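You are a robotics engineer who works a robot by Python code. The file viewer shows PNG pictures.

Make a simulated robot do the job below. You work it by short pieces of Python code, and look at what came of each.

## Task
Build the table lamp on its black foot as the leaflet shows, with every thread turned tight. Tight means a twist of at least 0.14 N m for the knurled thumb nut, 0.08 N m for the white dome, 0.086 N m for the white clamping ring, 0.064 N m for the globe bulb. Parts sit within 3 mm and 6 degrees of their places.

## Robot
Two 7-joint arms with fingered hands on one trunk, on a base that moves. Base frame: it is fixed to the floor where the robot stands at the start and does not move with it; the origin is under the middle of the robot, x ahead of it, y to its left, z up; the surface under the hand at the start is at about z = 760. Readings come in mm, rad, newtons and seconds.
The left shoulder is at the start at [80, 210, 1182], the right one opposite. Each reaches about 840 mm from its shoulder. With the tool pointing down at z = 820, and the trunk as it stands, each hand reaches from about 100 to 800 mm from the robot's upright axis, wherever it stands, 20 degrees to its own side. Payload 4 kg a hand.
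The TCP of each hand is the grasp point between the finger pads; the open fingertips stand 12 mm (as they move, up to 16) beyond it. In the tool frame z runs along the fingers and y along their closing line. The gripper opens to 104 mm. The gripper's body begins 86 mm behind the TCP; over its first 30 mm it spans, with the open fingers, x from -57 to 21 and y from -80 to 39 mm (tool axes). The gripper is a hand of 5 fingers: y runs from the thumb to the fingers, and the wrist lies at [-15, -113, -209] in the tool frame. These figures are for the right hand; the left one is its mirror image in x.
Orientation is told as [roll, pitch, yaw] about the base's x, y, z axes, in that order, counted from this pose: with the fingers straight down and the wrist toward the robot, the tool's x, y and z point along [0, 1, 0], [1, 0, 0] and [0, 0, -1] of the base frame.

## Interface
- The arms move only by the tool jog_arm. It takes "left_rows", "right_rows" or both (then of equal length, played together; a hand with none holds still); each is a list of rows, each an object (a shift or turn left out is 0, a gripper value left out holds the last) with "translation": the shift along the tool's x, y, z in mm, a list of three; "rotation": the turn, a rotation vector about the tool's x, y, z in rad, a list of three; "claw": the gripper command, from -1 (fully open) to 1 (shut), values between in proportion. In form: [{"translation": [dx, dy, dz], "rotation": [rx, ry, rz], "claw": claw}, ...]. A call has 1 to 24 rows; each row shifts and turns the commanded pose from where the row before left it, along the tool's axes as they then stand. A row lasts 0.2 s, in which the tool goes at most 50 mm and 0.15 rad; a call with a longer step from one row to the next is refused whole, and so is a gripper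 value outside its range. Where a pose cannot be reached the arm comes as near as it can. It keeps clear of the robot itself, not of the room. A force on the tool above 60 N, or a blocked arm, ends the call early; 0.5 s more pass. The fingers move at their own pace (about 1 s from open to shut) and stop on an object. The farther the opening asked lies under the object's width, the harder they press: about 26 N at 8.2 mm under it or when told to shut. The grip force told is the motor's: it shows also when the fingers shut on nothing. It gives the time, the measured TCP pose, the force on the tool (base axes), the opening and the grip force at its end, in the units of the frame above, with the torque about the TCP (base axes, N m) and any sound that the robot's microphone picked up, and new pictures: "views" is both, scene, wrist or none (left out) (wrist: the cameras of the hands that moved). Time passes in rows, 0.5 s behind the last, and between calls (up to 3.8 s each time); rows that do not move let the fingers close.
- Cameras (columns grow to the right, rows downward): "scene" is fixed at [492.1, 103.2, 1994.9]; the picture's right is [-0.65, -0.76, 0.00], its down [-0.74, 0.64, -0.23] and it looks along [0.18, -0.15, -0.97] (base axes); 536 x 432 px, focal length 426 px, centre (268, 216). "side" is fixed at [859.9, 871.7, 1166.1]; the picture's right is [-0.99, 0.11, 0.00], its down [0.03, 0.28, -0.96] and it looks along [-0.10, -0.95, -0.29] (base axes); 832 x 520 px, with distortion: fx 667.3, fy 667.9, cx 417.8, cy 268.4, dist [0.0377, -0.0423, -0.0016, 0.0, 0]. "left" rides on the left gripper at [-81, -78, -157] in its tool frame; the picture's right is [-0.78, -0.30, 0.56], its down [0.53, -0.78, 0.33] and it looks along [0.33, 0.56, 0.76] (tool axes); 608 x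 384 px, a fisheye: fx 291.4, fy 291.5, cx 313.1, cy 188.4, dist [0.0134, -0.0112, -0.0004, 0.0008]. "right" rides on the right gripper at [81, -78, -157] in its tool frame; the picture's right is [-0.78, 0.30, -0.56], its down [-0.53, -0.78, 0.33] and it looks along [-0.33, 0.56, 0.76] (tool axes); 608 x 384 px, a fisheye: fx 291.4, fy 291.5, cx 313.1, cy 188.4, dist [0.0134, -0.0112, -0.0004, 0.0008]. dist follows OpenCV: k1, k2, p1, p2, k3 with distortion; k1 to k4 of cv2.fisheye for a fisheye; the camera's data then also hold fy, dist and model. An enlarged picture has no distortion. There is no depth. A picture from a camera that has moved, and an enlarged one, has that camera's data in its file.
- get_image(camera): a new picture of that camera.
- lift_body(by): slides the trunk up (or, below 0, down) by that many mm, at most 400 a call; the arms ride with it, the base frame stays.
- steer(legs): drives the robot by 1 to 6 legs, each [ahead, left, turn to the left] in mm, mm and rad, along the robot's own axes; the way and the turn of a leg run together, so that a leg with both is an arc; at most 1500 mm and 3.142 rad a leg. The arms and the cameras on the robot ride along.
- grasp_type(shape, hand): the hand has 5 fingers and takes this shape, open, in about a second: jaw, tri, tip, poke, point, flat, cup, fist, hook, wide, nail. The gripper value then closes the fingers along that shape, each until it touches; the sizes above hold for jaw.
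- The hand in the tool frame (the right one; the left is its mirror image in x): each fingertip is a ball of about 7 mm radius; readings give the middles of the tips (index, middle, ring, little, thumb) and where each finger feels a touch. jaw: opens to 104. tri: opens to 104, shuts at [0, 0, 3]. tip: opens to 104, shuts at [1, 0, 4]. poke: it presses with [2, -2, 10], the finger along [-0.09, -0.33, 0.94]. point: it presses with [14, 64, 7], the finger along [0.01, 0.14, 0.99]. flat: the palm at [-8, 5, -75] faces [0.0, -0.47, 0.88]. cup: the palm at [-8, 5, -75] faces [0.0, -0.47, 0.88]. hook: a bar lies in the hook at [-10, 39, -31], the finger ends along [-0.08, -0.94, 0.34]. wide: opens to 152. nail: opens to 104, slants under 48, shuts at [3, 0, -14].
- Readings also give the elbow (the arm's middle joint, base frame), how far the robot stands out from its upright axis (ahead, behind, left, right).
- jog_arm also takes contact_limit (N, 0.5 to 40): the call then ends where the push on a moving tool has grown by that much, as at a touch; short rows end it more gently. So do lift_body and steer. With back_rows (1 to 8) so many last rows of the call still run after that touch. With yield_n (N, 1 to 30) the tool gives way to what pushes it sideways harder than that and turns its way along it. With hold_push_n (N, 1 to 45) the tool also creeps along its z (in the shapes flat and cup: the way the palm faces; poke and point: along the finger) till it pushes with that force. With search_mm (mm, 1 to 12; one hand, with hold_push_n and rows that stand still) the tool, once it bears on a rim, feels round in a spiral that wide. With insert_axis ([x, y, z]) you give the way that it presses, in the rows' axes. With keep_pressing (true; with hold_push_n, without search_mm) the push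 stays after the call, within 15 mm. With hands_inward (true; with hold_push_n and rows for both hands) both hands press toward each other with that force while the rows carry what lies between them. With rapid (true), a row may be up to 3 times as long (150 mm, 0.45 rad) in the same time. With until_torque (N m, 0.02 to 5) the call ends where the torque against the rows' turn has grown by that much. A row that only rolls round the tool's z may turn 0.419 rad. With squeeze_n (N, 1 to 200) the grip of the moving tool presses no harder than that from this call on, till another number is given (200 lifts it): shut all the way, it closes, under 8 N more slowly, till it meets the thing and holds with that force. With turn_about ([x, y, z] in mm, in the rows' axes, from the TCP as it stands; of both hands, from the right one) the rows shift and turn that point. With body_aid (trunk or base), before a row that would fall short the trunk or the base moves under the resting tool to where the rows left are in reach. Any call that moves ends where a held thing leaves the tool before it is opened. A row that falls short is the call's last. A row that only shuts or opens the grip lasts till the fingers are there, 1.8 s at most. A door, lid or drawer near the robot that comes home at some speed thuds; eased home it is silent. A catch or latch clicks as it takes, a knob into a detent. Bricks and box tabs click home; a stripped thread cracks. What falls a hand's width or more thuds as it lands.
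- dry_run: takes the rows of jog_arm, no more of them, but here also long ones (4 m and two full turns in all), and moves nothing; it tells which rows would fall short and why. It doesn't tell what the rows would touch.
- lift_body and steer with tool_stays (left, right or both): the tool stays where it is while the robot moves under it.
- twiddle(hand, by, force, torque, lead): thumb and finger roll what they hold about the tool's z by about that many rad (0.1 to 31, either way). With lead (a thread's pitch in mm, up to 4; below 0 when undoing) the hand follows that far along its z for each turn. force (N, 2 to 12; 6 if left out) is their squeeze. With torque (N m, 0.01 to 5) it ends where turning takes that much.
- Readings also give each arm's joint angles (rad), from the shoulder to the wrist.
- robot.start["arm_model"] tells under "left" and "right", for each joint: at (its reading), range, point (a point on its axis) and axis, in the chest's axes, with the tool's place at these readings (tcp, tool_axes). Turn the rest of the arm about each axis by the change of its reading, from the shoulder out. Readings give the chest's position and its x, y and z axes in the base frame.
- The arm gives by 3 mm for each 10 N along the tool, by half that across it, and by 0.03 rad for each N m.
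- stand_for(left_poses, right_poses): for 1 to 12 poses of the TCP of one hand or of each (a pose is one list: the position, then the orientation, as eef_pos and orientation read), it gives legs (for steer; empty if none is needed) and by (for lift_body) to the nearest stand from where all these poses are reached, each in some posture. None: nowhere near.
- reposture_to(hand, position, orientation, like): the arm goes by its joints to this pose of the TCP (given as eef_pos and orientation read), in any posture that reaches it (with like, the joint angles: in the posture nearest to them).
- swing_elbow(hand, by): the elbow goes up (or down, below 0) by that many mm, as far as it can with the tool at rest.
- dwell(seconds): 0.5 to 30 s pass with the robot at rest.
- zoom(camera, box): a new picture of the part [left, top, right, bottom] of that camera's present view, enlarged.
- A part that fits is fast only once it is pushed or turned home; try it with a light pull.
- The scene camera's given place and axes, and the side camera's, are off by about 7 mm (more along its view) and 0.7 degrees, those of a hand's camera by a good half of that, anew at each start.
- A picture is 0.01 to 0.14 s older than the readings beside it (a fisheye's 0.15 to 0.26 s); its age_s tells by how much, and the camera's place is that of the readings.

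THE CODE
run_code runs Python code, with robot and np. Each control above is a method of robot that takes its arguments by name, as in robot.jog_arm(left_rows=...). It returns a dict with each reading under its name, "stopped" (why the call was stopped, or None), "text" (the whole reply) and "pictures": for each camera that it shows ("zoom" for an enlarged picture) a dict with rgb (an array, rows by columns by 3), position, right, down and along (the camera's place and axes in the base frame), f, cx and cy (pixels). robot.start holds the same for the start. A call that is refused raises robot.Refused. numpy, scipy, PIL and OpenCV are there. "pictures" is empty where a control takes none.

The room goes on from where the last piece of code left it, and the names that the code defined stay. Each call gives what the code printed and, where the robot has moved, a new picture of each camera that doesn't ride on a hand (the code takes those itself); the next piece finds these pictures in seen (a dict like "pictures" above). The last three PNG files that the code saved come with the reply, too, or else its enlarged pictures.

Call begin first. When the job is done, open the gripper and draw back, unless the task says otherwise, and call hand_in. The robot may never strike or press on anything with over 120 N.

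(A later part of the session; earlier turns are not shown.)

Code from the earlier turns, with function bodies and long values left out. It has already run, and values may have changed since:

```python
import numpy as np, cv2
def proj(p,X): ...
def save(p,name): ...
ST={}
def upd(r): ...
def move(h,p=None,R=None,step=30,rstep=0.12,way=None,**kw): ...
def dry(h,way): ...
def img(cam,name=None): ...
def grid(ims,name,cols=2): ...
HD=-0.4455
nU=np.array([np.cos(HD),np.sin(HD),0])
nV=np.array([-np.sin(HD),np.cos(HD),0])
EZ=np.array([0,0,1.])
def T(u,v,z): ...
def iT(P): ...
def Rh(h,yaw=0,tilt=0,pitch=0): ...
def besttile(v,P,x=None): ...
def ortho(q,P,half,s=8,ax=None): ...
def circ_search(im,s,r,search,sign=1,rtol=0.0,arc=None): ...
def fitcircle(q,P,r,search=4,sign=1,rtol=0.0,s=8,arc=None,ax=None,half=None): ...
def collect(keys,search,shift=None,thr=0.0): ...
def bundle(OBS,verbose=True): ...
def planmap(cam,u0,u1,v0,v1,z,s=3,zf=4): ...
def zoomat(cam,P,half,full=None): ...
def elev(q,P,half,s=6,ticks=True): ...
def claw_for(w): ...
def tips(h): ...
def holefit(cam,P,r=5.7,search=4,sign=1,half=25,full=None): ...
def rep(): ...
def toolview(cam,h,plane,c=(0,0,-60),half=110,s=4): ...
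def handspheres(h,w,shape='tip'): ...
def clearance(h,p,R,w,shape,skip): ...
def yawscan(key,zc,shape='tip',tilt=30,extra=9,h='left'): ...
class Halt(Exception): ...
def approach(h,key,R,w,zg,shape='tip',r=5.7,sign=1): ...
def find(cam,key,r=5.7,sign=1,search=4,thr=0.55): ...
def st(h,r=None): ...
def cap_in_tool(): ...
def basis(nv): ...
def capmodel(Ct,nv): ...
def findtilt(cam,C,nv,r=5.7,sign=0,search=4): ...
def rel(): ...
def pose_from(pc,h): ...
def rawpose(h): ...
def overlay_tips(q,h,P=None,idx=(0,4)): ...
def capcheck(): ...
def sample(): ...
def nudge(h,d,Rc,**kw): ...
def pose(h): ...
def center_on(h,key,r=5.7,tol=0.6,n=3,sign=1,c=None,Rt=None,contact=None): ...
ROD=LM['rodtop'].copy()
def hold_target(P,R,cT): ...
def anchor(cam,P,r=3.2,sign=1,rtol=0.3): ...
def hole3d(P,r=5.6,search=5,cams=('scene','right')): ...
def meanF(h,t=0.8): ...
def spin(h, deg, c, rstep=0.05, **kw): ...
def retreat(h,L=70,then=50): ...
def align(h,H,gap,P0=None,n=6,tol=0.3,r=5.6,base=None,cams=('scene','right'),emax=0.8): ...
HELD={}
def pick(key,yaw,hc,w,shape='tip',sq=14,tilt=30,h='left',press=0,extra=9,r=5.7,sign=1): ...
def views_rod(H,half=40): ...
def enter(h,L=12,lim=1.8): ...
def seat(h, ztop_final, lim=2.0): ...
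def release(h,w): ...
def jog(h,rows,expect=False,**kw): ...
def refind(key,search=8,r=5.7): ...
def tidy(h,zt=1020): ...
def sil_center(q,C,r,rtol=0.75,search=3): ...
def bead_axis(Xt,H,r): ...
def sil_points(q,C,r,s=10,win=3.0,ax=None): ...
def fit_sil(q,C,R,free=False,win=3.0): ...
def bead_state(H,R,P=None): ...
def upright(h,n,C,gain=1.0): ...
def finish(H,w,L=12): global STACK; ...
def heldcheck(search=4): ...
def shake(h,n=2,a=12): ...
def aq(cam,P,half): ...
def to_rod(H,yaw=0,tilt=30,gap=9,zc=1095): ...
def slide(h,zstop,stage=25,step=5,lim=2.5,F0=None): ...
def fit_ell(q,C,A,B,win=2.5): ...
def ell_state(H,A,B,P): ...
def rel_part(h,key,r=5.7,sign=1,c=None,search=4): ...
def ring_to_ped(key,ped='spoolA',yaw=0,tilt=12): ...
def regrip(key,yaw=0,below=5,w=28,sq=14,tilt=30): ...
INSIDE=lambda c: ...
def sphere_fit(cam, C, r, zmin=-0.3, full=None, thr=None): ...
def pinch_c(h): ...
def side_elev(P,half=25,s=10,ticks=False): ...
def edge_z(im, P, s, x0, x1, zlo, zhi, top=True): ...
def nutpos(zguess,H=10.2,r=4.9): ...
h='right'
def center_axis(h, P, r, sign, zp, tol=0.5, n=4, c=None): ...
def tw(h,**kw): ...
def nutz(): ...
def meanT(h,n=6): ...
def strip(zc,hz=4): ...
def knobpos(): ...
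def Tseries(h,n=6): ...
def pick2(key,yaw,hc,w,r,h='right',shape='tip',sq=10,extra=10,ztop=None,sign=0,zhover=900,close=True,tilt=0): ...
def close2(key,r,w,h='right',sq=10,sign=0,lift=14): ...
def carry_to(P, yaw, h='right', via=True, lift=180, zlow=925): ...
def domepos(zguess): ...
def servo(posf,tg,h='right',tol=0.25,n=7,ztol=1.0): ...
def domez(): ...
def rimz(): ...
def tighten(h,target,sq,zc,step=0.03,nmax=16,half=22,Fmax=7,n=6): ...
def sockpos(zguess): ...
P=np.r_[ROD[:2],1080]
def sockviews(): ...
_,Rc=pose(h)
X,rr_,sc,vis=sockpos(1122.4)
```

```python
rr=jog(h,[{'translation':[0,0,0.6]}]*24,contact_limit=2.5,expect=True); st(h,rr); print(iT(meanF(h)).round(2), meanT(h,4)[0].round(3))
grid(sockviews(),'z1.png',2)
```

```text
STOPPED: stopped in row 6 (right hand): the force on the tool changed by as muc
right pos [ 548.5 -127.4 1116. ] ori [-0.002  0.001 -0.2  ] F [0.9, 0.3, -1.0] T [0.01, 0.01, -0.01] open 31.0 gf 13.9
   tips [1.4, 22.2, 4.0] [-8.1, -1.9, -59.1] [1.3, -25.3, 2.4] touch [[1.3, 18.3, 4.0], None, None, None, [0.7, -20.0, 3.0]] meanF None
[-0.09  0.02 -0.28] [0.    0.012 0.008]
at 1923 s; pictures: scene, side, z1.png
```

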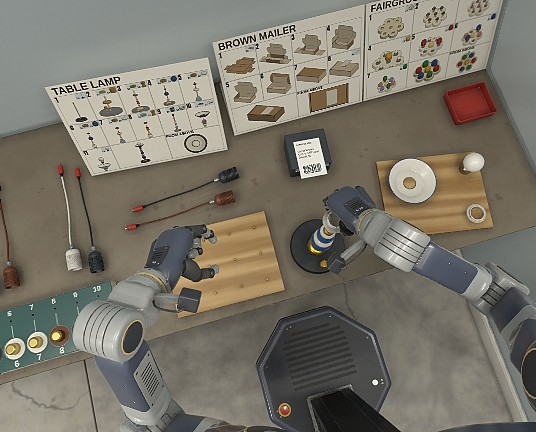

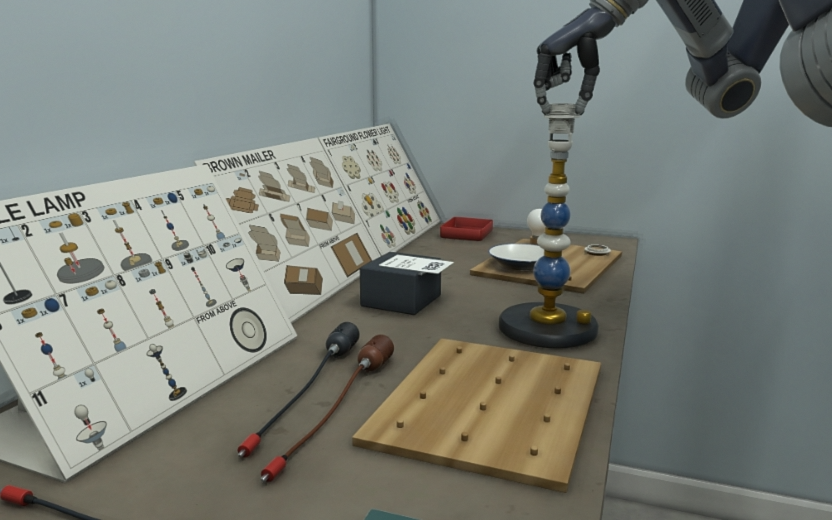

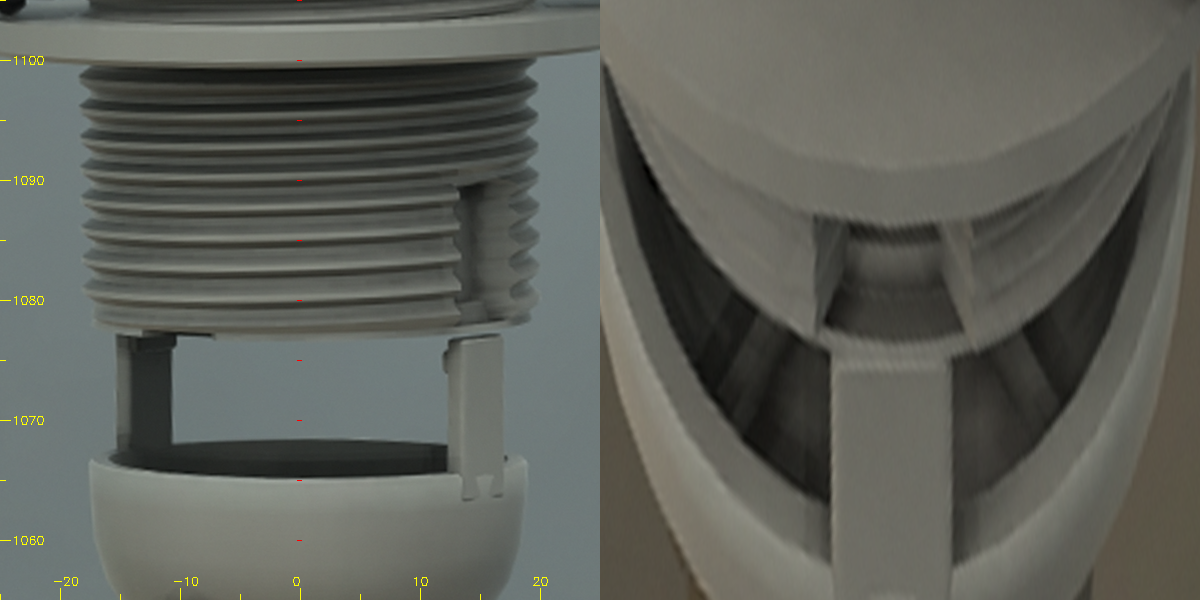

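```python
def sockz():
    p,Rc=pose(h); return sockpos((p+Rc@HELD['c'])[2])[0]
print(iT(sockz()-ROD).round(2))
ims=[]
for f in (4,7):
    rr=jog(h,[{}]*8,hold_push_n=f,expect=True); st(h,rr); X=sockz(); print(f,iT(X-ROD).round(2))
    ims.append(side_elev(np.r_[ROD[:2],1080],25,12,True)[0])
    if X[2]<1118: break
grid(ims,'z1.png',2)
```

```text
[ 0.62 -0.3  62.9 ]
right pos [ 547.8 -126.6 1115.6] ori [ 0.    -0.004 -0.2  ] F [-0.4, 1.1, 2.9] T [0.04, 0.03, 0.02] open 30.4 gf 14.0
   tips [-1.4, 22.2, 3.8] [-8.1, -1.9, -59.1] [1.3, -25.3, 2.4] touch [[0.6, 18.2, 5.2], None, None, None, [1.6, -21.1, 4.0]] meanF [-0.76, 0.62, 3.43]
4 [ 0.86 -0.9  60.96]
right pos [ 547.6 -126.6 1115.5] ori [ 0.001 -0.007 -0.199] F [0.4, 1.4, 7.6] T [0.03, -0.03, -0.03] open 30.8 gf 14.1
   tips [-1.4, 22.2, 3.8] [-8.1, -1.9, -59.1] [-0.3, -25.1, 3.0] touch [[0.3, 19.2, 6.6], None, None, None, [0.3, -20.2, 4.0]] meanF [-0.4, 1.25, 6.27]
7 [ 0.94 -1.46 61.01]
at 1927 s; pictures: scene, side, z1.png
```

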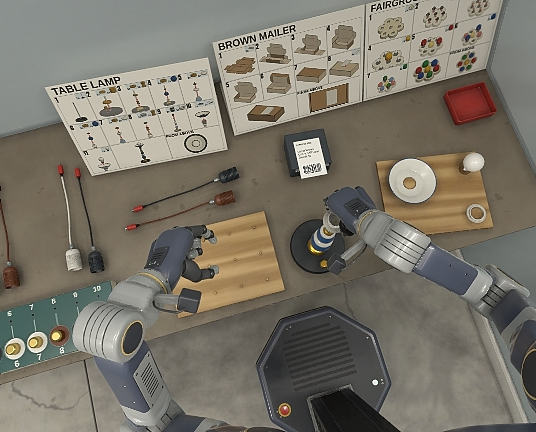

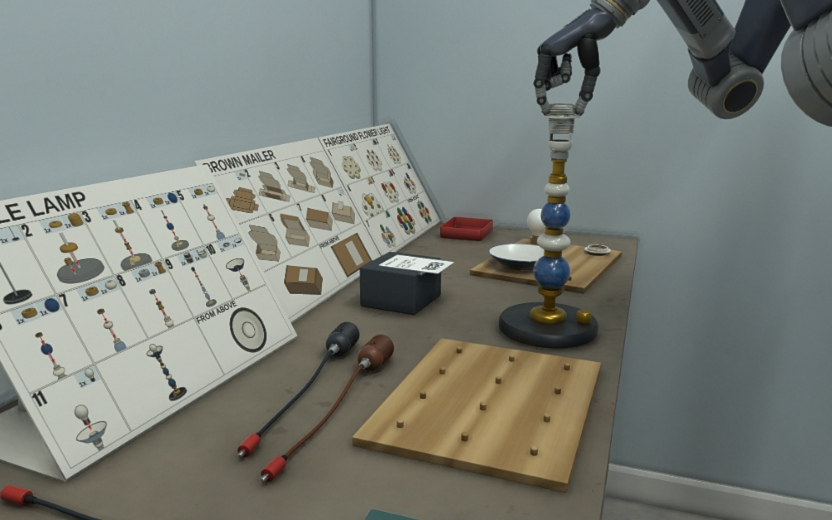

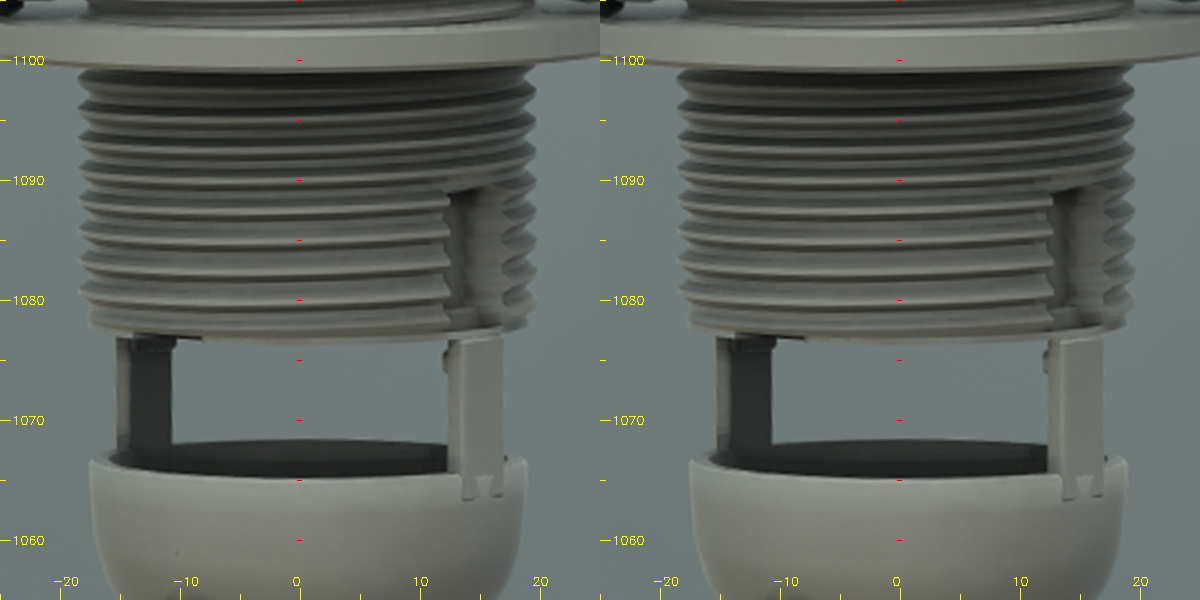

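```python
ims=sockviews(); P=np.r_[ROD[:2],1078]
ims.append(cv2.resize(zoomat('side',P+T(-14,8,0),8)['rgb'],(960,600)))
grid(ims[:2],'z1.png',2); save(ims[2],'z2.png'); print(meanT(h,6))
```

```text
(array([ 0.01833333,  0.005     , -0.04333333]), array([-0.9       ,  0.81666667,  7.48333333]), array([0.0267187 , 0.025     , 0.01105542]))
at 1930 s; pictures: scene, side, z1.png, z2.png
```

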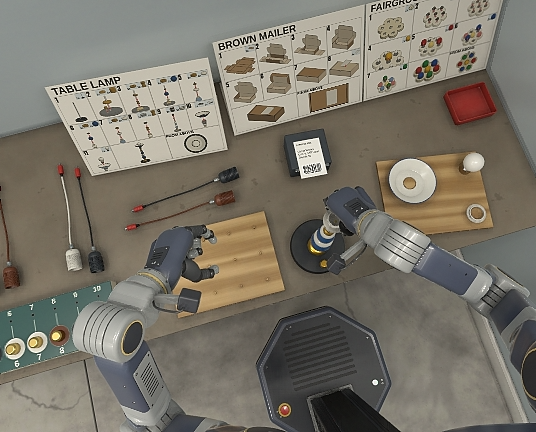

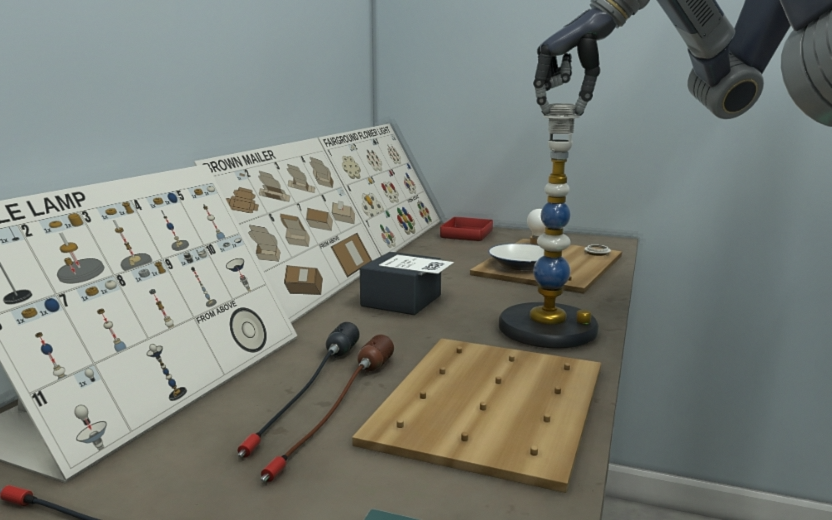

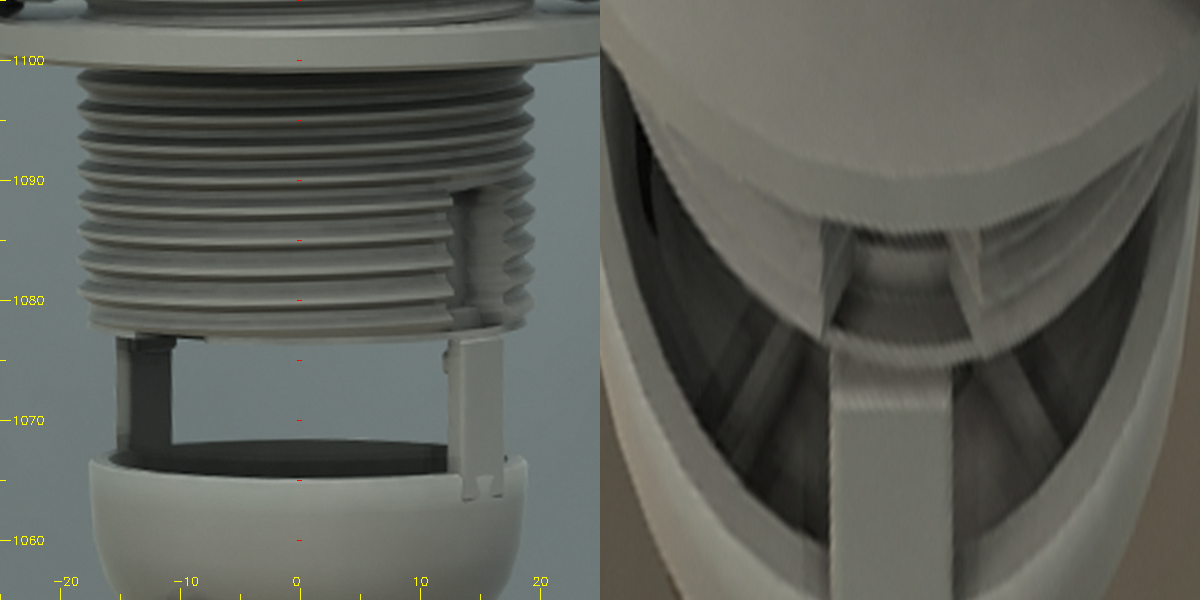

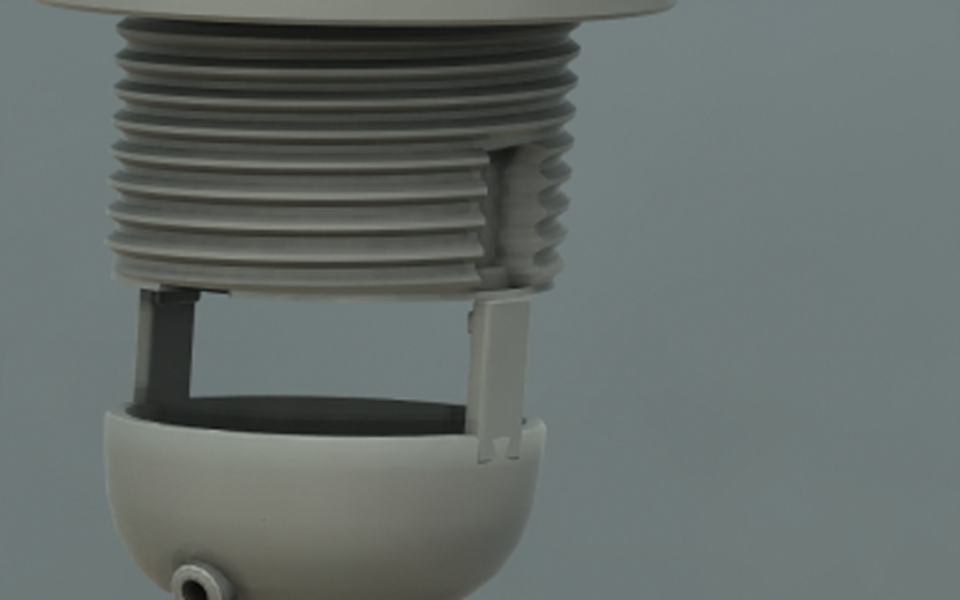

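```python
jog(h,[{'translation':[0,0,-1.5]}]*4)
p,Rc=pose(h); SOCK_R=Rc.copy(); SOCK_YAW=np.degrees(ST['right_orientation'][2]-HD); print(SOCK_YAW)
move(h,p+30*EZ,step=6); heldcheck()
R=Rh(h,8,45); way=[(T(548,100,1160),R)]; print(dry(h,way)[:50]); move(h,way=way,step=8,rstep=0.08)
p,Rc=pose(h); B=p+Rc@(HELD['c']+np.array([0,0,42]))
save(zoomat('side',B,30),'z1.png'); heldcheck()
q=zoomat('side',T(900,420,880),60) if False else None
```

```text
13.951522311435545
   held top in tool [-0.86 -1.45 -5.17] sc 1.00 open 30.5
every row is in reach
right fingertips at the last
   held top in tool [-0.79 -1.54 -5.17] sc 1.05 open 30.5
at 1935 s; pictures: scene, side, z1.png
```

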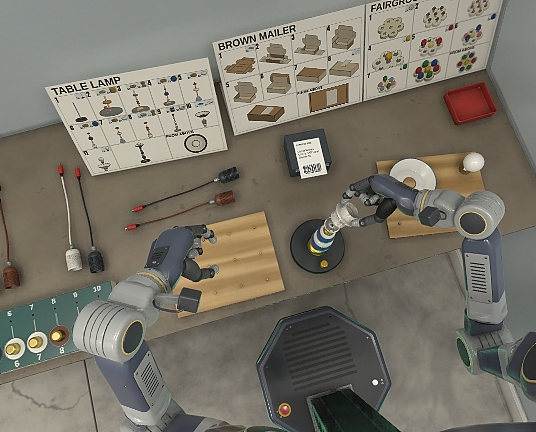

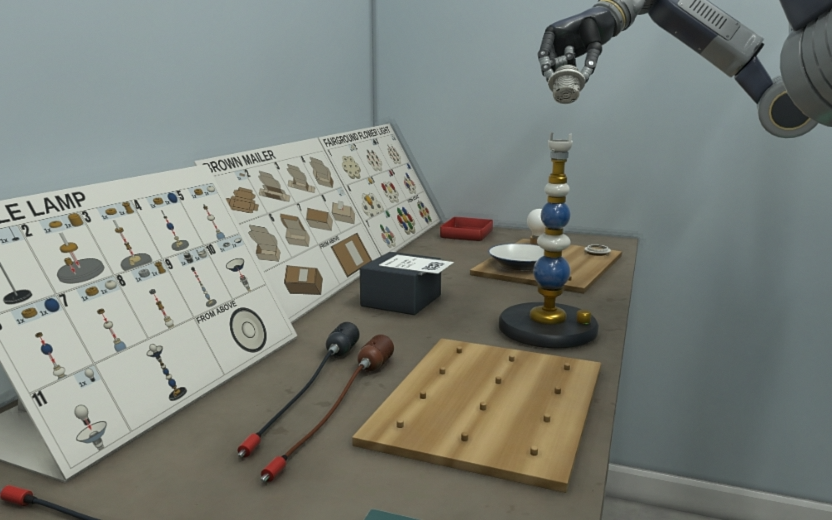

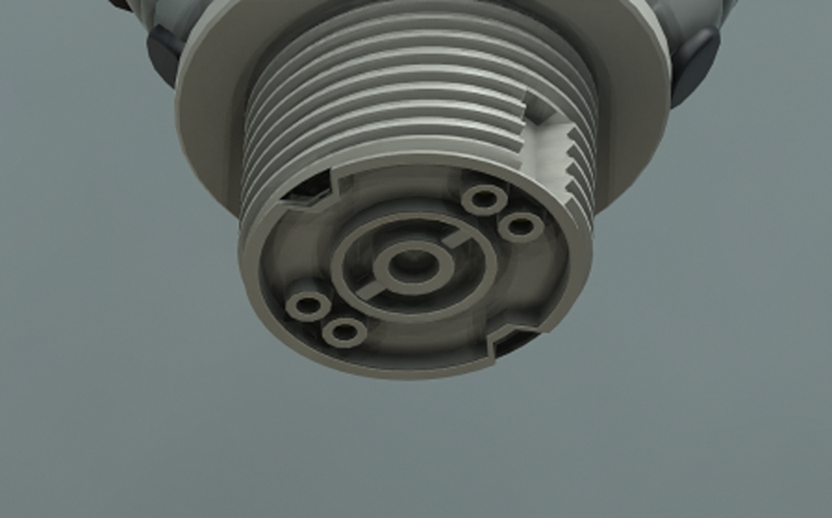

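```python
HELD['c']=heldcheck(); c=HELD['c']
R1=Rh(h,14,0); R2=Rh(h,104.5,0); P=np.r_[ROD[:2],1150]
way=[(P-R1@c,R1),(P-Rh(h,60,0)@c,Rh(h,60,0)),(P-R2@c,R2),(P-22*EZ-R2@c,R2)]
print(dry(h,way+[(P-42*EZ-R2@c,R2)])[:50]); move(h,way=way[:3],step=8,rstep=0.08); move(h,way=way[3:],step=5,contact_limit=2)
print(ST['right_joint angles'],iT(ST['right_elbow'])); HELD['c']=heldcheck()
P=np.r_[ROD[:2],1095]
grid([side_elev(P,40,8,True)[0],zoomat('scene',P+25*EZ,40)['rgb'],zoomat('right',P-10*EZ,45)['rgb']],'z1.png',3)
```

```text
held top in tool [-0.71 -1.5  -5.17] sc 1.06 open 30.5
every row is in reach
right fingertips at the last
[0.508, 0.853, -1.044, 1.564, 1.349, -1.63, -1.0] [ 387.0529003  -171.67129163 1209.1       ]
   held top in tool [ 1.03 -1.28 -5.16] sc 0.96 open 31.0
at 1943 s; pictures: scene, side, z1.png
```

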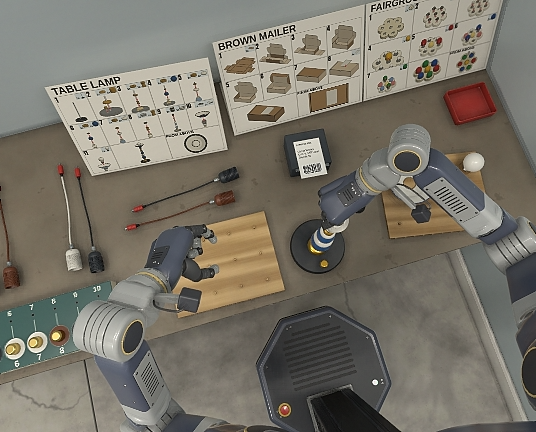

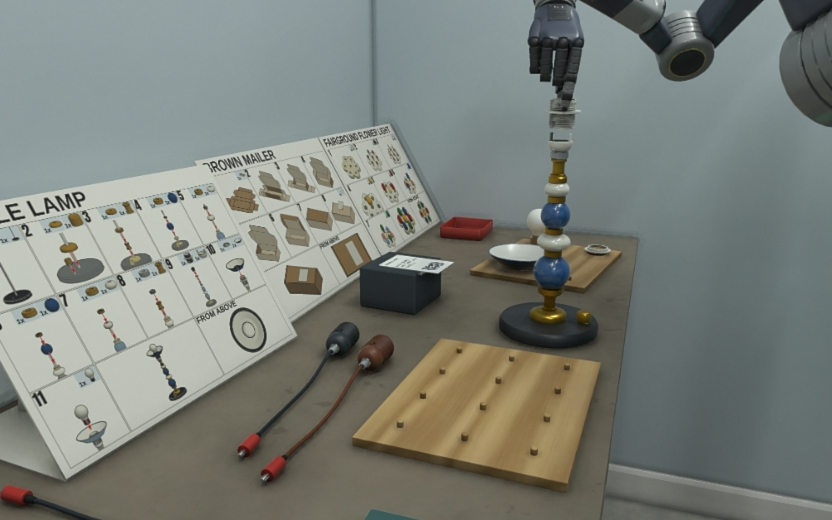

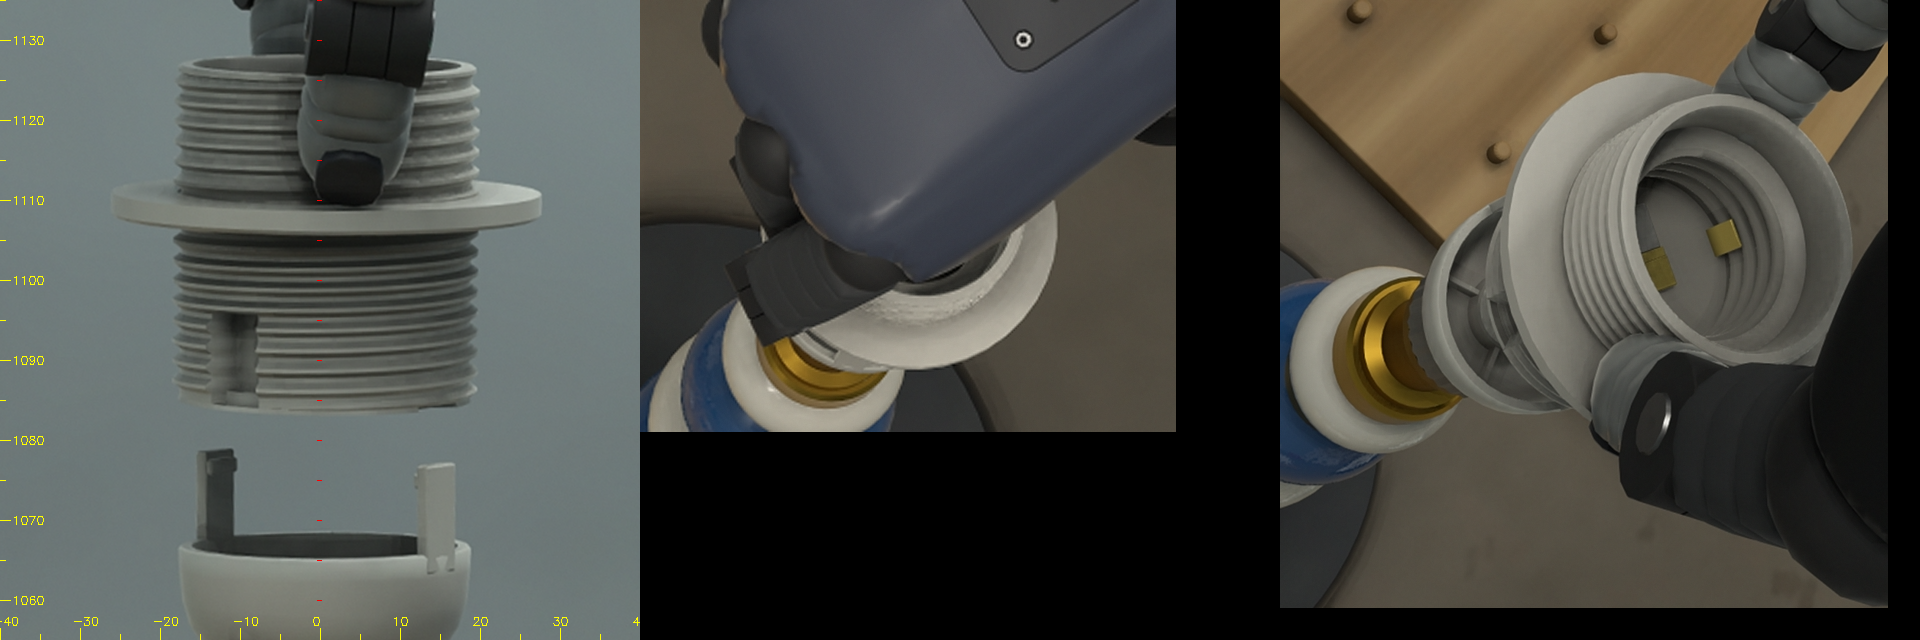

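```python
from scipy.spatial.transform import Rotation as Rot
from scipy.ndimage import map_coordinates, gaussian_filter
def sub_edge(g,lo,hi,first=None,thr=0.3):
    xs=np.arange(int(lo),int(hi)); d=np.abs(g[xs+1]-g[xs-1])
    if first is None: i=int(np.argmax(d))
    else:
        idx=np.where(d>max(2.0,thr*d.max()))[0]; i=idx[0] if first else idx[-1]
        j=slice(max(i-4,0),i+5); i=max(i-4,0)+int(np.argmax(d[j]))
    w=slice(max(i-3,0),i+4); return float((xs[w]*d[w]).sum()/d[w].sum())
SIDE0=dict(x=0.67,z=-0.6)
def flange_side(zg):
    s=10; P=np.r_[ROD[:2],zg]; im,q=side_elev(P,34,s); g=gaussian_filter(im.astype(float).mean(2),0.8); c0=(g.shape[0]-1)/2
    X=lambda x:c0+x*s; Y=lambda z:c0-(z-zg)*s; out=[]
    bg=np.median(g[int(Y(zg-8)):int(Y(zg-6)),:20])
    for sg in (-1,1):
        # lower outline of the flange at |x|=24 and 21.5, coming from below
        col=g[:,int(X(sg*24+0.7))-2:int(X(sg*24+0.7))+3].mean(1); yb=sub_edge(col,Y(zg+3),Y(zg-9),first=False)
        row=g[int(yb-2.6*s)-2:int(yb-2.6*s)+3].mean(0)
        xe=sub_edge(row,*(sorted([X(sg*23),X(sg*32)])),first=(sg<0)); out.append(((xe-c0)/s,zg-(yb-c0)/s))
    return out,im,q
out,im,q=flange_side(1111); print(out)
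def radial_fit(q,C,r,a0,a1,win=2.0,n=40):
    # edge radius along rays, in the horizontal plane through C
    g=gaussian_filter(q['rgb'].astype(float).mean(2),0.7); res=[]
    for a in np.radians(np.linspace(a0,a1,n)):
        d=T(np.cos(a),np.sin(a),0); rs=np.linspace(r-win,r+win,81); uv=np.array([proj(q,C+t*d) for t in rs]); v=map_coordinates(g,[uv[:,1],uv[:,0]],order=1)
        dv=np.abs(np.gradient(v)); i=int(np.argmax(dv)); w=slice(max(i-5,0),i+6); res.append((a,(rs[w]*dv[w]).sum()/dv[w].sum(),dv[i]))
    return np.array(res)
C=np.r_[ROD[:2],1111.5]; qs=aq('scene',C,36); e=radial_fit(qs,C,26.8,200,310,win=3.5,n=23); print(np.c_[np.degrees(e[:,0]),e[:,1:]].round(2))
save(side_elev(np.r_[ROD[:2],1105],32,14,True)[0],'z1.png')
```

```text
numpy/_core/fromnumeric.py:3860: RuntimeWarning: Mean of empty slice.
  return _methods._mean(a, axis=axis, dtype=dtype,
numpy/_core/_methods.py:144: RuntimeWarning: invalid value encountered in scalar divide
  ret = ret.dtype.type(ret / rcount)
[(-26.195565514709347, 1107.1830746217208), (27.714908849243226, 1106.905148103683)]
[[2.000e+02 2.730e+01 1.915e+01]
 [2.050e+02 2.743e+01 2.096e+01]
 [2.100e+02 2.745e+01 2.085e+01]
 [2.150e+02 2.760e+01 2.004e+01]
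 [2.200e+02 2.766e+01 1.813e+01]
 [2.250e+02 2.780e+01 1.610e+01]
 [2.300e+02 2.786e+01 1.397e+01]
 [2.350e+02 2.797e+01 1.634e+01]
 [2.400e+02 2.806e+01 1.694e+01]
 [2.450e+02 2.813e+01 1.249e+01]
 [2.500e+02 2.827e+01 1.157e+01]
 [2.550e+02 2.829e+01 1.095e+01]
 [2.600e+02 2.842e+01 1.277e+01]
 [2.650e+02 2.810e+01 1.310e+00]
 [2.700e+02 2.640e+01 3.300e-01]
 [2.750e+02 2.377e+01 2.600e-01]
 [2.800e+02 2.527e+01 2.000e-01]
 [2.850e+02 2.490e+01 3.600e-01]
 [2.900e+02 2.807e+01 2.200e-01]
 [2.950e+02 2.548e+01 2.200e-01]
 [3.000e+02 3.006e+01 3.100e-01]
 [3.050e+02 2.902e+01 2.900e-01]
 [3.100e+02 3.014e+01 2.300e-01]]
at 1943 s; pictures: z1.png
```

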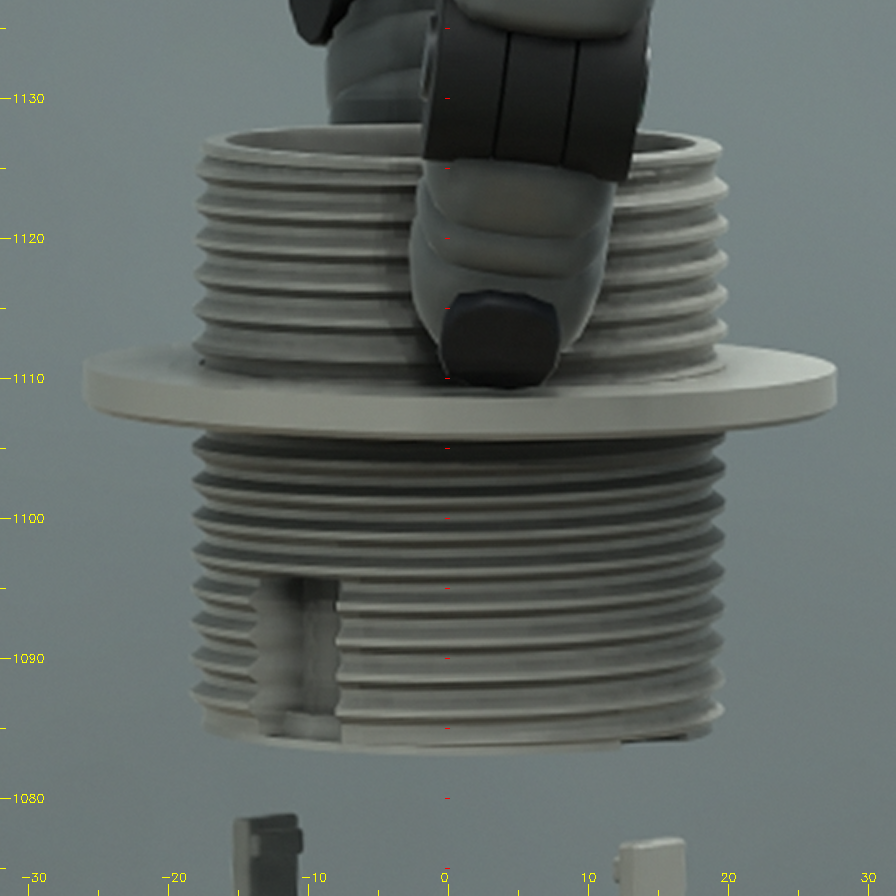

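```python
sd=ROD-img('side')['position']; sd[2]=0; sd/=np.linalg.norm(sd); SR=np.cross(sd,EZ)   # picture-right of the side elevation
def flangepos(zg_top):
    zg=zg_top-16.6; out,im,q=flange_side(zg-0.6)
    xs=(out[0][0]+out[1][0])/2-SIDE0['x']; zb=(out[0][1]+out[1][1])/2
    el=np.arctan2(1166-zb,1047); zt=zb+12.3*np.tan(el)+3.0+0.6
    C=np.r_[ROD[:2],zt]; qs=aq('scene',C,36); e=radial_fit(qs,C,26.95,225,258,win=3.5,n=12); e=e[e[:,2]>5]
    A=[[np.cos(a),np.sin(a)] for a in e[:,0]]+[[3*(SR@nU),3*(SR@nV)]]; b=list(e[:,1]-26.95)+[3*xs]
    d=np.linalg.lstsq(np.array(A),np.array(b),rcond=None)[0]
    print('     side tilt %.2f deg'%np.degrees((out[0][1]-out[1][1])/48),'n',len(e))
    return np.r_[ROD[:2],zt+16.6]+T(d[0],d[1],0),26.95,len(e)/12,im
def turn_base(h,rv,about,n=2):
    p,Rc=pose(h); return jog(h,[{'rotation':[float(t) for t in Rc.T@np.asarray(rv)/n]}]*n,turn_about=[float(t) for t in about])
turn_base(h,np.radians(3.0)*EZ-np.radians(2.2)*SR,HELD['c']+np.array([0,0,30]))
X,vis=servo(flangepos,np.r_[ROD[:2],1078.6+42+2],tol=0.3,n=8)
save(side_elev(np.r_[ROD[:2],1095],32,14,True)[0],'z1.png')
```

```text
side tilt 0.58 deg n 12
  off [ 0.17 -1.36  5.58] r 26.95 sc 1.00
     side tilt 0.44 deg n 12
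  off [ 0.15 -0.02 -0.16] r 26.95 sc 1.00
at 1945 s; pictures: scene, side, z1.png
```

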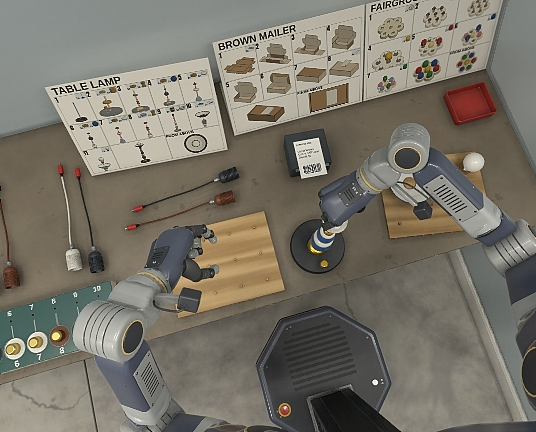

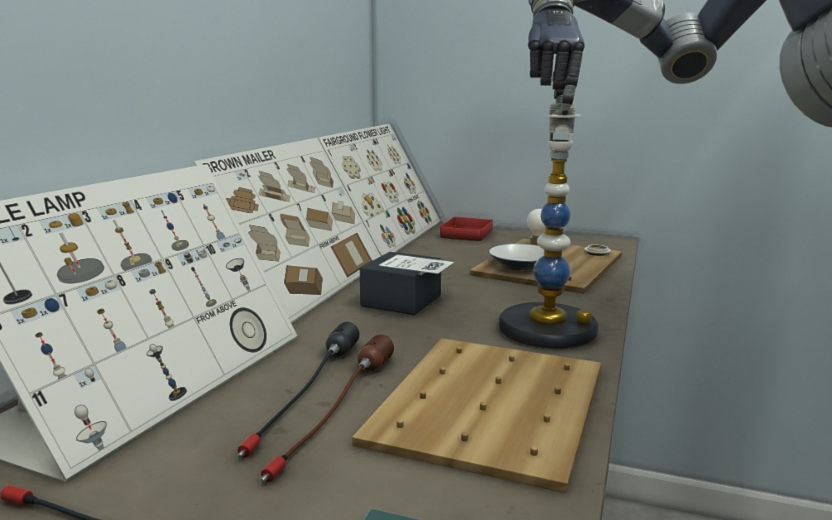

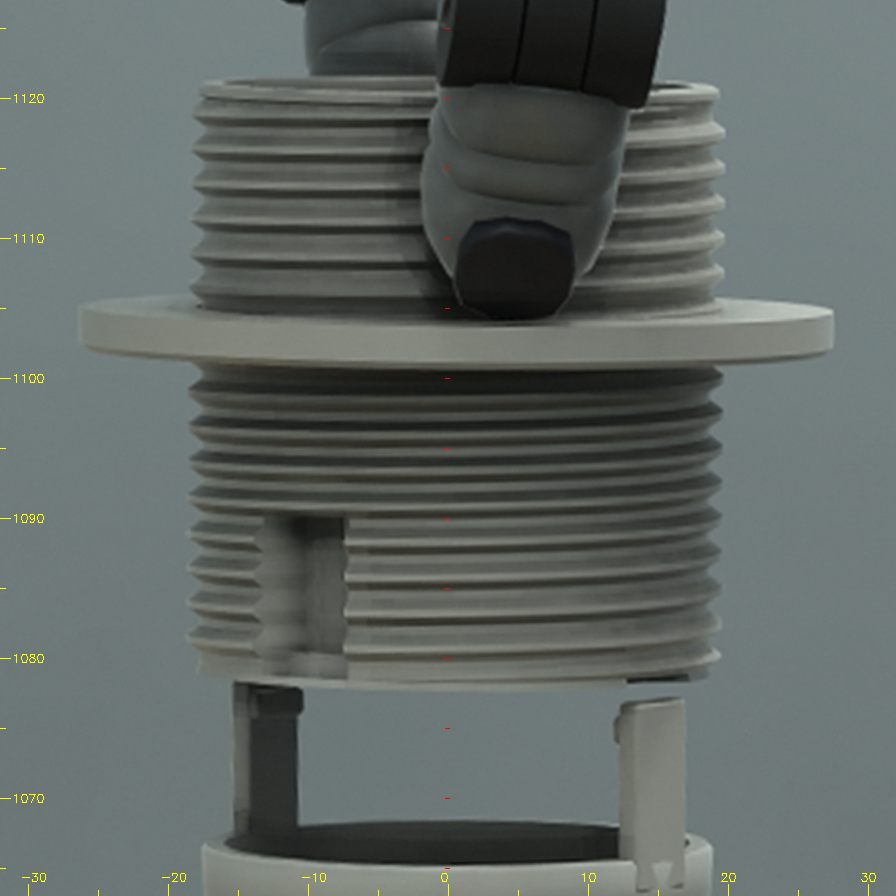

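```python
rr=jog(h,[{'translation':[0,0,0.6]}]*24,contact_limit=2.5,expect=True); st(h,rr); print(iT(meanF(h)).round(2), meanT(h,4)[0].round(3))
p,Rc=pose(h); X=flangepos((p+Rc@HELD['c'])[2])[0]; print(iT(X-ROD).round(2),X[2])
save(side_elev(np.r_[ROD[:2],1088],32,14,True)[0],'z1.png')
```

```text
STOPPED: stopped in row 8 (right hand): the force on the tool changed by as muc
right pos [ 547.1 -125.6 1115. ] ori [-0.008 -0.039  1.425] F [0.1, 0.4, -1.1] T [0.05, 0.03, -0.04] open 30.5 gf 14.3
   tips [-0.2, 21.7, 4.6] [-8.1, -1.9, -59.1] [0.8, -24.6, 2.9] touch [[0.2, 17.9, 4.1], None, None, None, [1.3, -20.1, 2.9]] meanF None
[-0.62 -0.07 -0.54] [ 0.012  0.022 -0.038]
     side tilt -0.29 deg n 12
[ 0.48  0.07 62.06] 1119.883107706721
at 1950 s; pictures: scene, side, z1.png
```

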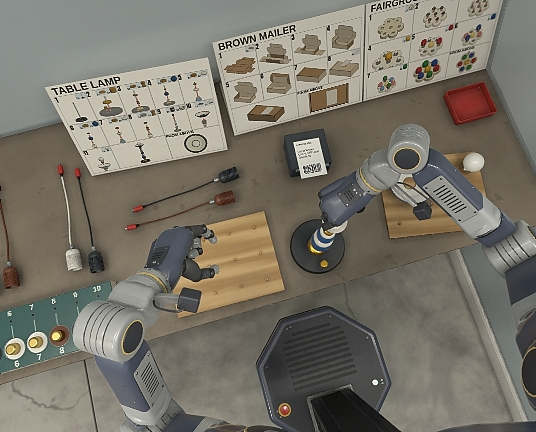

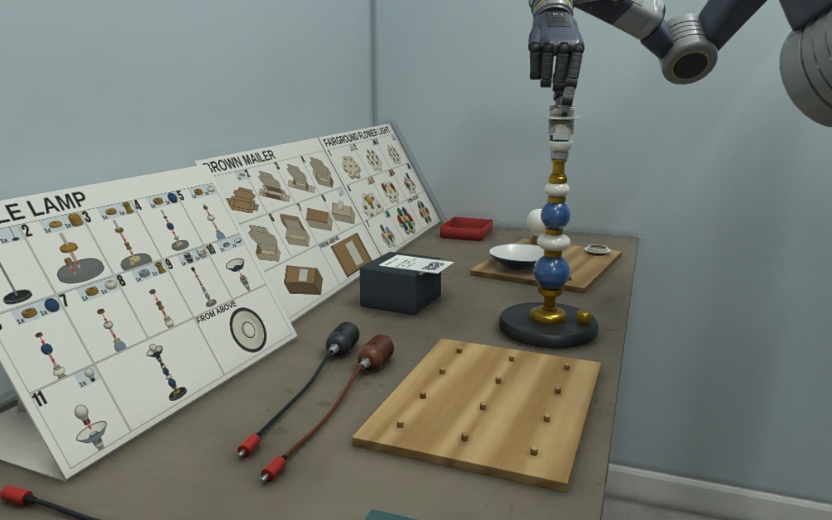

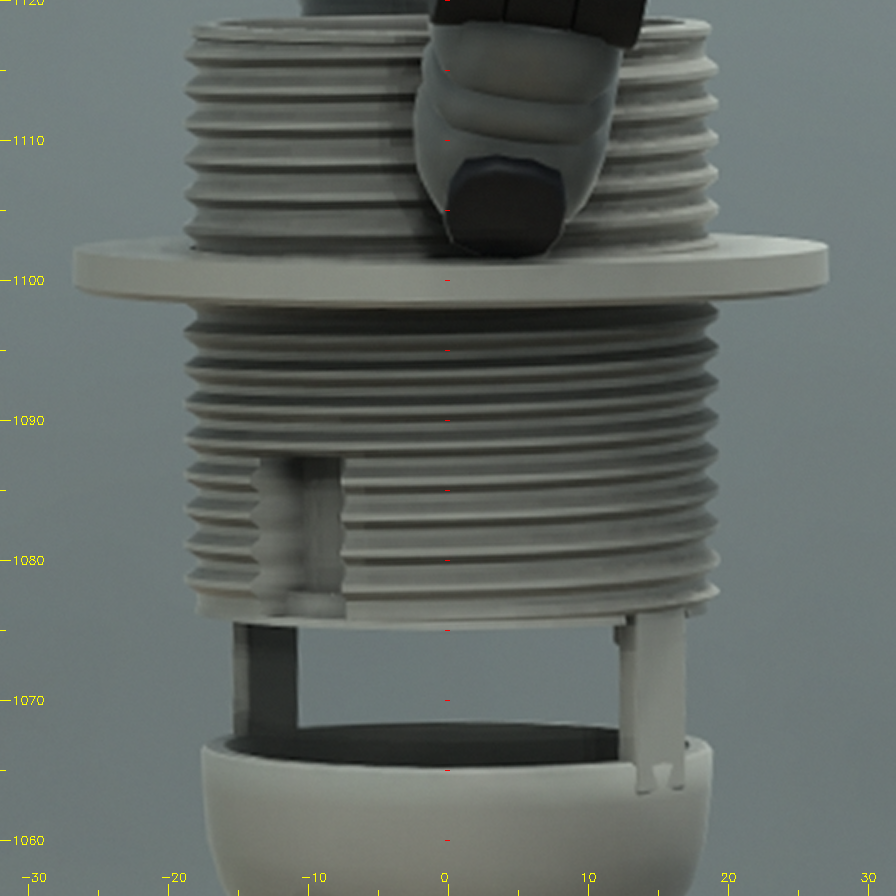

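```python
ims=[]
for f in (4,7,10):
    p,Rc=pose(h); dn=[float(t) for t in Rc.T@(-EZ)]
    rr=jog(h,[{}]*8,hold_push_n=f,insert_axis=dn,expect=True); st(h,rr)
    p,Rc=pose(h); X=flangepos((p+Rc@HELD['c'])[2])[0]; print(f,iT(X-ROD).round(2),'top %.1f'%X[2],'T',ST[h+'_ft_torque'])
    ims.append(side_elev(np.r_[ROD[:2],1085],30,10,True)[0])
    if X[2]<1111: break
grid(ims,'z1.png',3)
```

```text
right pos [ 547.  -126.1 1113.7] ori [-0.008 -0.039  1.423] F [-1.9, -0.6, 3.6] T [-0.06, 0.03, -0.06] open 30.1 gf 14.7
   tips [-0.2, 21.7, 4.6] [-8.1, -1.9, -59.1] [0.0, -25.6, 3.7] touch [[0.1, 17.7, 4.5], None, None, None, [0.1, -21.2, 4.0]] meanF [-0.94, -0.58, 3.41]
     side tilt -0.75 deg n 11
4 [7.200e-01 4.000e-02 6.128e+01] top 1119.1 T [-0.06, 0.03, -0.06]
right pos [ 547.5 -125.2 1111. ] ori [-0.011 -0.039  1.428] F [-1.8, -1.1, 5.9] T [-0.08, 0.05, -0.06] open 30.4 gf 14.1
   tips [-0.2, 21.7, 4.6] [-8.1, -1.9, -59.1] [0.0, -25.6, 3.7] touch [[0.7, 18.2, 5.1], None, None, None, [0.5, -21.7, 4.4]] meanF [-1.09, -0.63, 5.26]
     side tilt -1.37 deg n 11
7 [7.400e-01 6.000e-02 6.018e+01] top 1118.0 T [-0.08, 0.05, -0.06]
right pos [ 547.  -125.8 1110.8] ori [-0.013 -0.041  1.428] F [-0.6, -1.2, 8.6] T [-0.01, 0.02, -0.05] open 30.5 gf 13.8
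   tips [-0.2, 21.7, 4.6] [-8.1, -1.9, -59.1] [0.0, -25.6, 3.7] touch [[0.6, 19.1, 6.4], None, None, None, [0.7, -22.6, 5.2]] meanF [-1.01, -0.59, 8.14]
     side tilt -1.42 deg n 11
10 [8.50e-01 3.00e-02 5.84e+01] top 1116.2 T [-0.01, 0.02, -0.05]
at 1955 s; pictures: scene, side, z1.png
```

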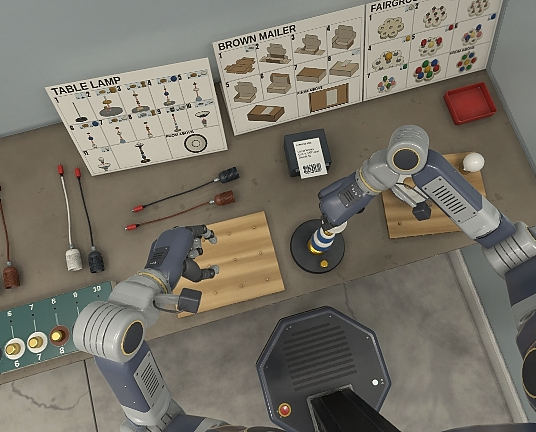

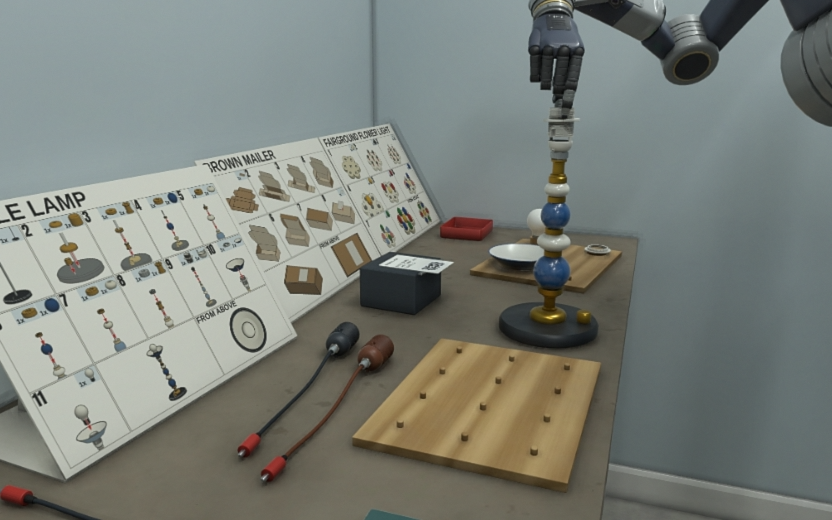

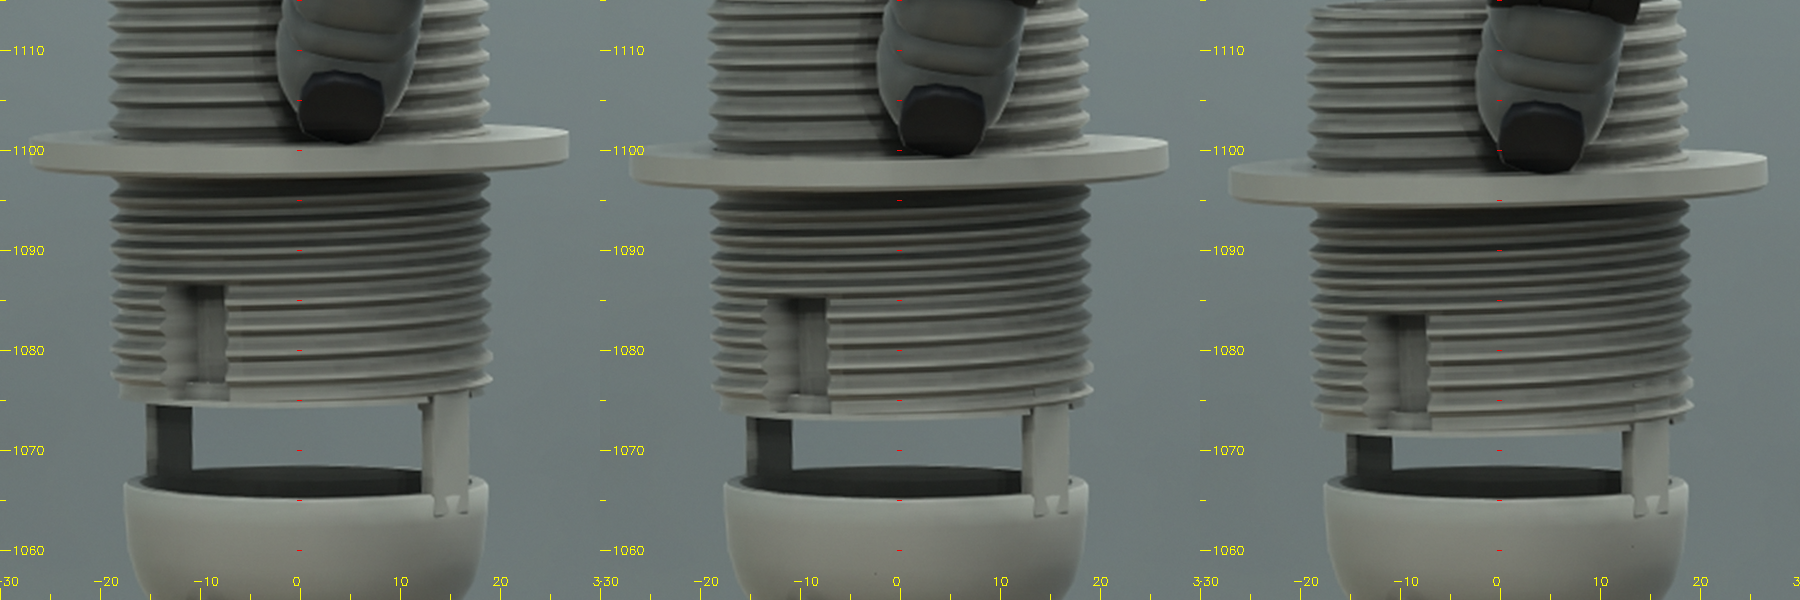

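```python
ims=[]
_,Rc=pose(h); nudge(h,-0.8*nU-0.2*nV,Rc)
for f in (12,15,18):
    p,Rc=pose(h); dn=[float(t) for t in Rc.T@(-EZ)]
    rr=jog(h,[{}]*8,hold_push_n=f,insert_axis=dn,expect=True); st(h,rr)
    p,Rc=pose(h); X=flangepos((p+Rc@HELD['c'])[2])[0]; print(f,iT(X-ROD).round(2),'top %.1f'%X[2],'T',ST[h+'_ft_torque'])
    ims.append(side_elev(np.r_[ROD[:2],1082],30,10,True)[0])
    if X[2]<1110.6: break
grid(ims,'z1.png',3)
```

```text
right pos [ 547.  -125.8 1110.3] ori [-0.013 -0.041  1.43 ] F [-0.9, 0.2, 12.1] T [-0.06, 0.04, 0.02] open 30.6 gf 14.0
   tips [-0.2, 21.7, 4.6] [-8.1, -1.9, -59.1] [0.0, -25.6, 3.7] touch [[1.2, 18.9, 5.3], None, None, None, [-0.3, -22.7, 6.2]] meanF [-0.83, -0.41, 11.11]
     side tilt -1.50 deg n 11
12 [ 7.800e-01 -3.000e-02  5.804e+01] top 1115.9 T [-0.06, 0.04, 0.02]
right pos [ 547.7 -125.  1109. ] ori [-0.015 -0.041  1.431] F [-1.6, -1.2, 16.3] T [-0.03, 0.04, -0.02] open 30.7 gf 14.1
   tips [-0.2, 21.7, 4.6] [-8.1, -1.9, -59.1] [0.0, -25.6, 3.7] touch [[1.1, 19.9, 6.8], None, None, None, [0.8, -22.8, 5.7]] meanF [-0.83, -0.73, 13.77]
     side tilt -1.04 deg n 11
15 [ 6.30e-01 -5.00e-02  5.73e+01] top 1115.1 T [-0.03, 0.04, -0.02]
right pos [ 547.4 -124.9 1108.6] ori [-0.015 -0.041  1.431] F [-2.3, -0.5, 17.5] T [-0.05, 0.04, -0.03] open 30.7 gf 14.4
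   tips [-0.2, 21.7, 4.6] [-8.1, -1.9, -59.1] [0.0, -25.6, 3.7] touch [[0.7, 19.7, 7.0], None, None, None, [1.3, -22.4, 5.6]] meanF [-1.27, -0.66, 17.22]
     side tilt 0.02 deg n 11
18 [ 0.39 -0.12 56.76] top 1114.6 T [-0.05, 0.04, -0.03]
at 1961 s; pictures: scene, side, z1.png
```

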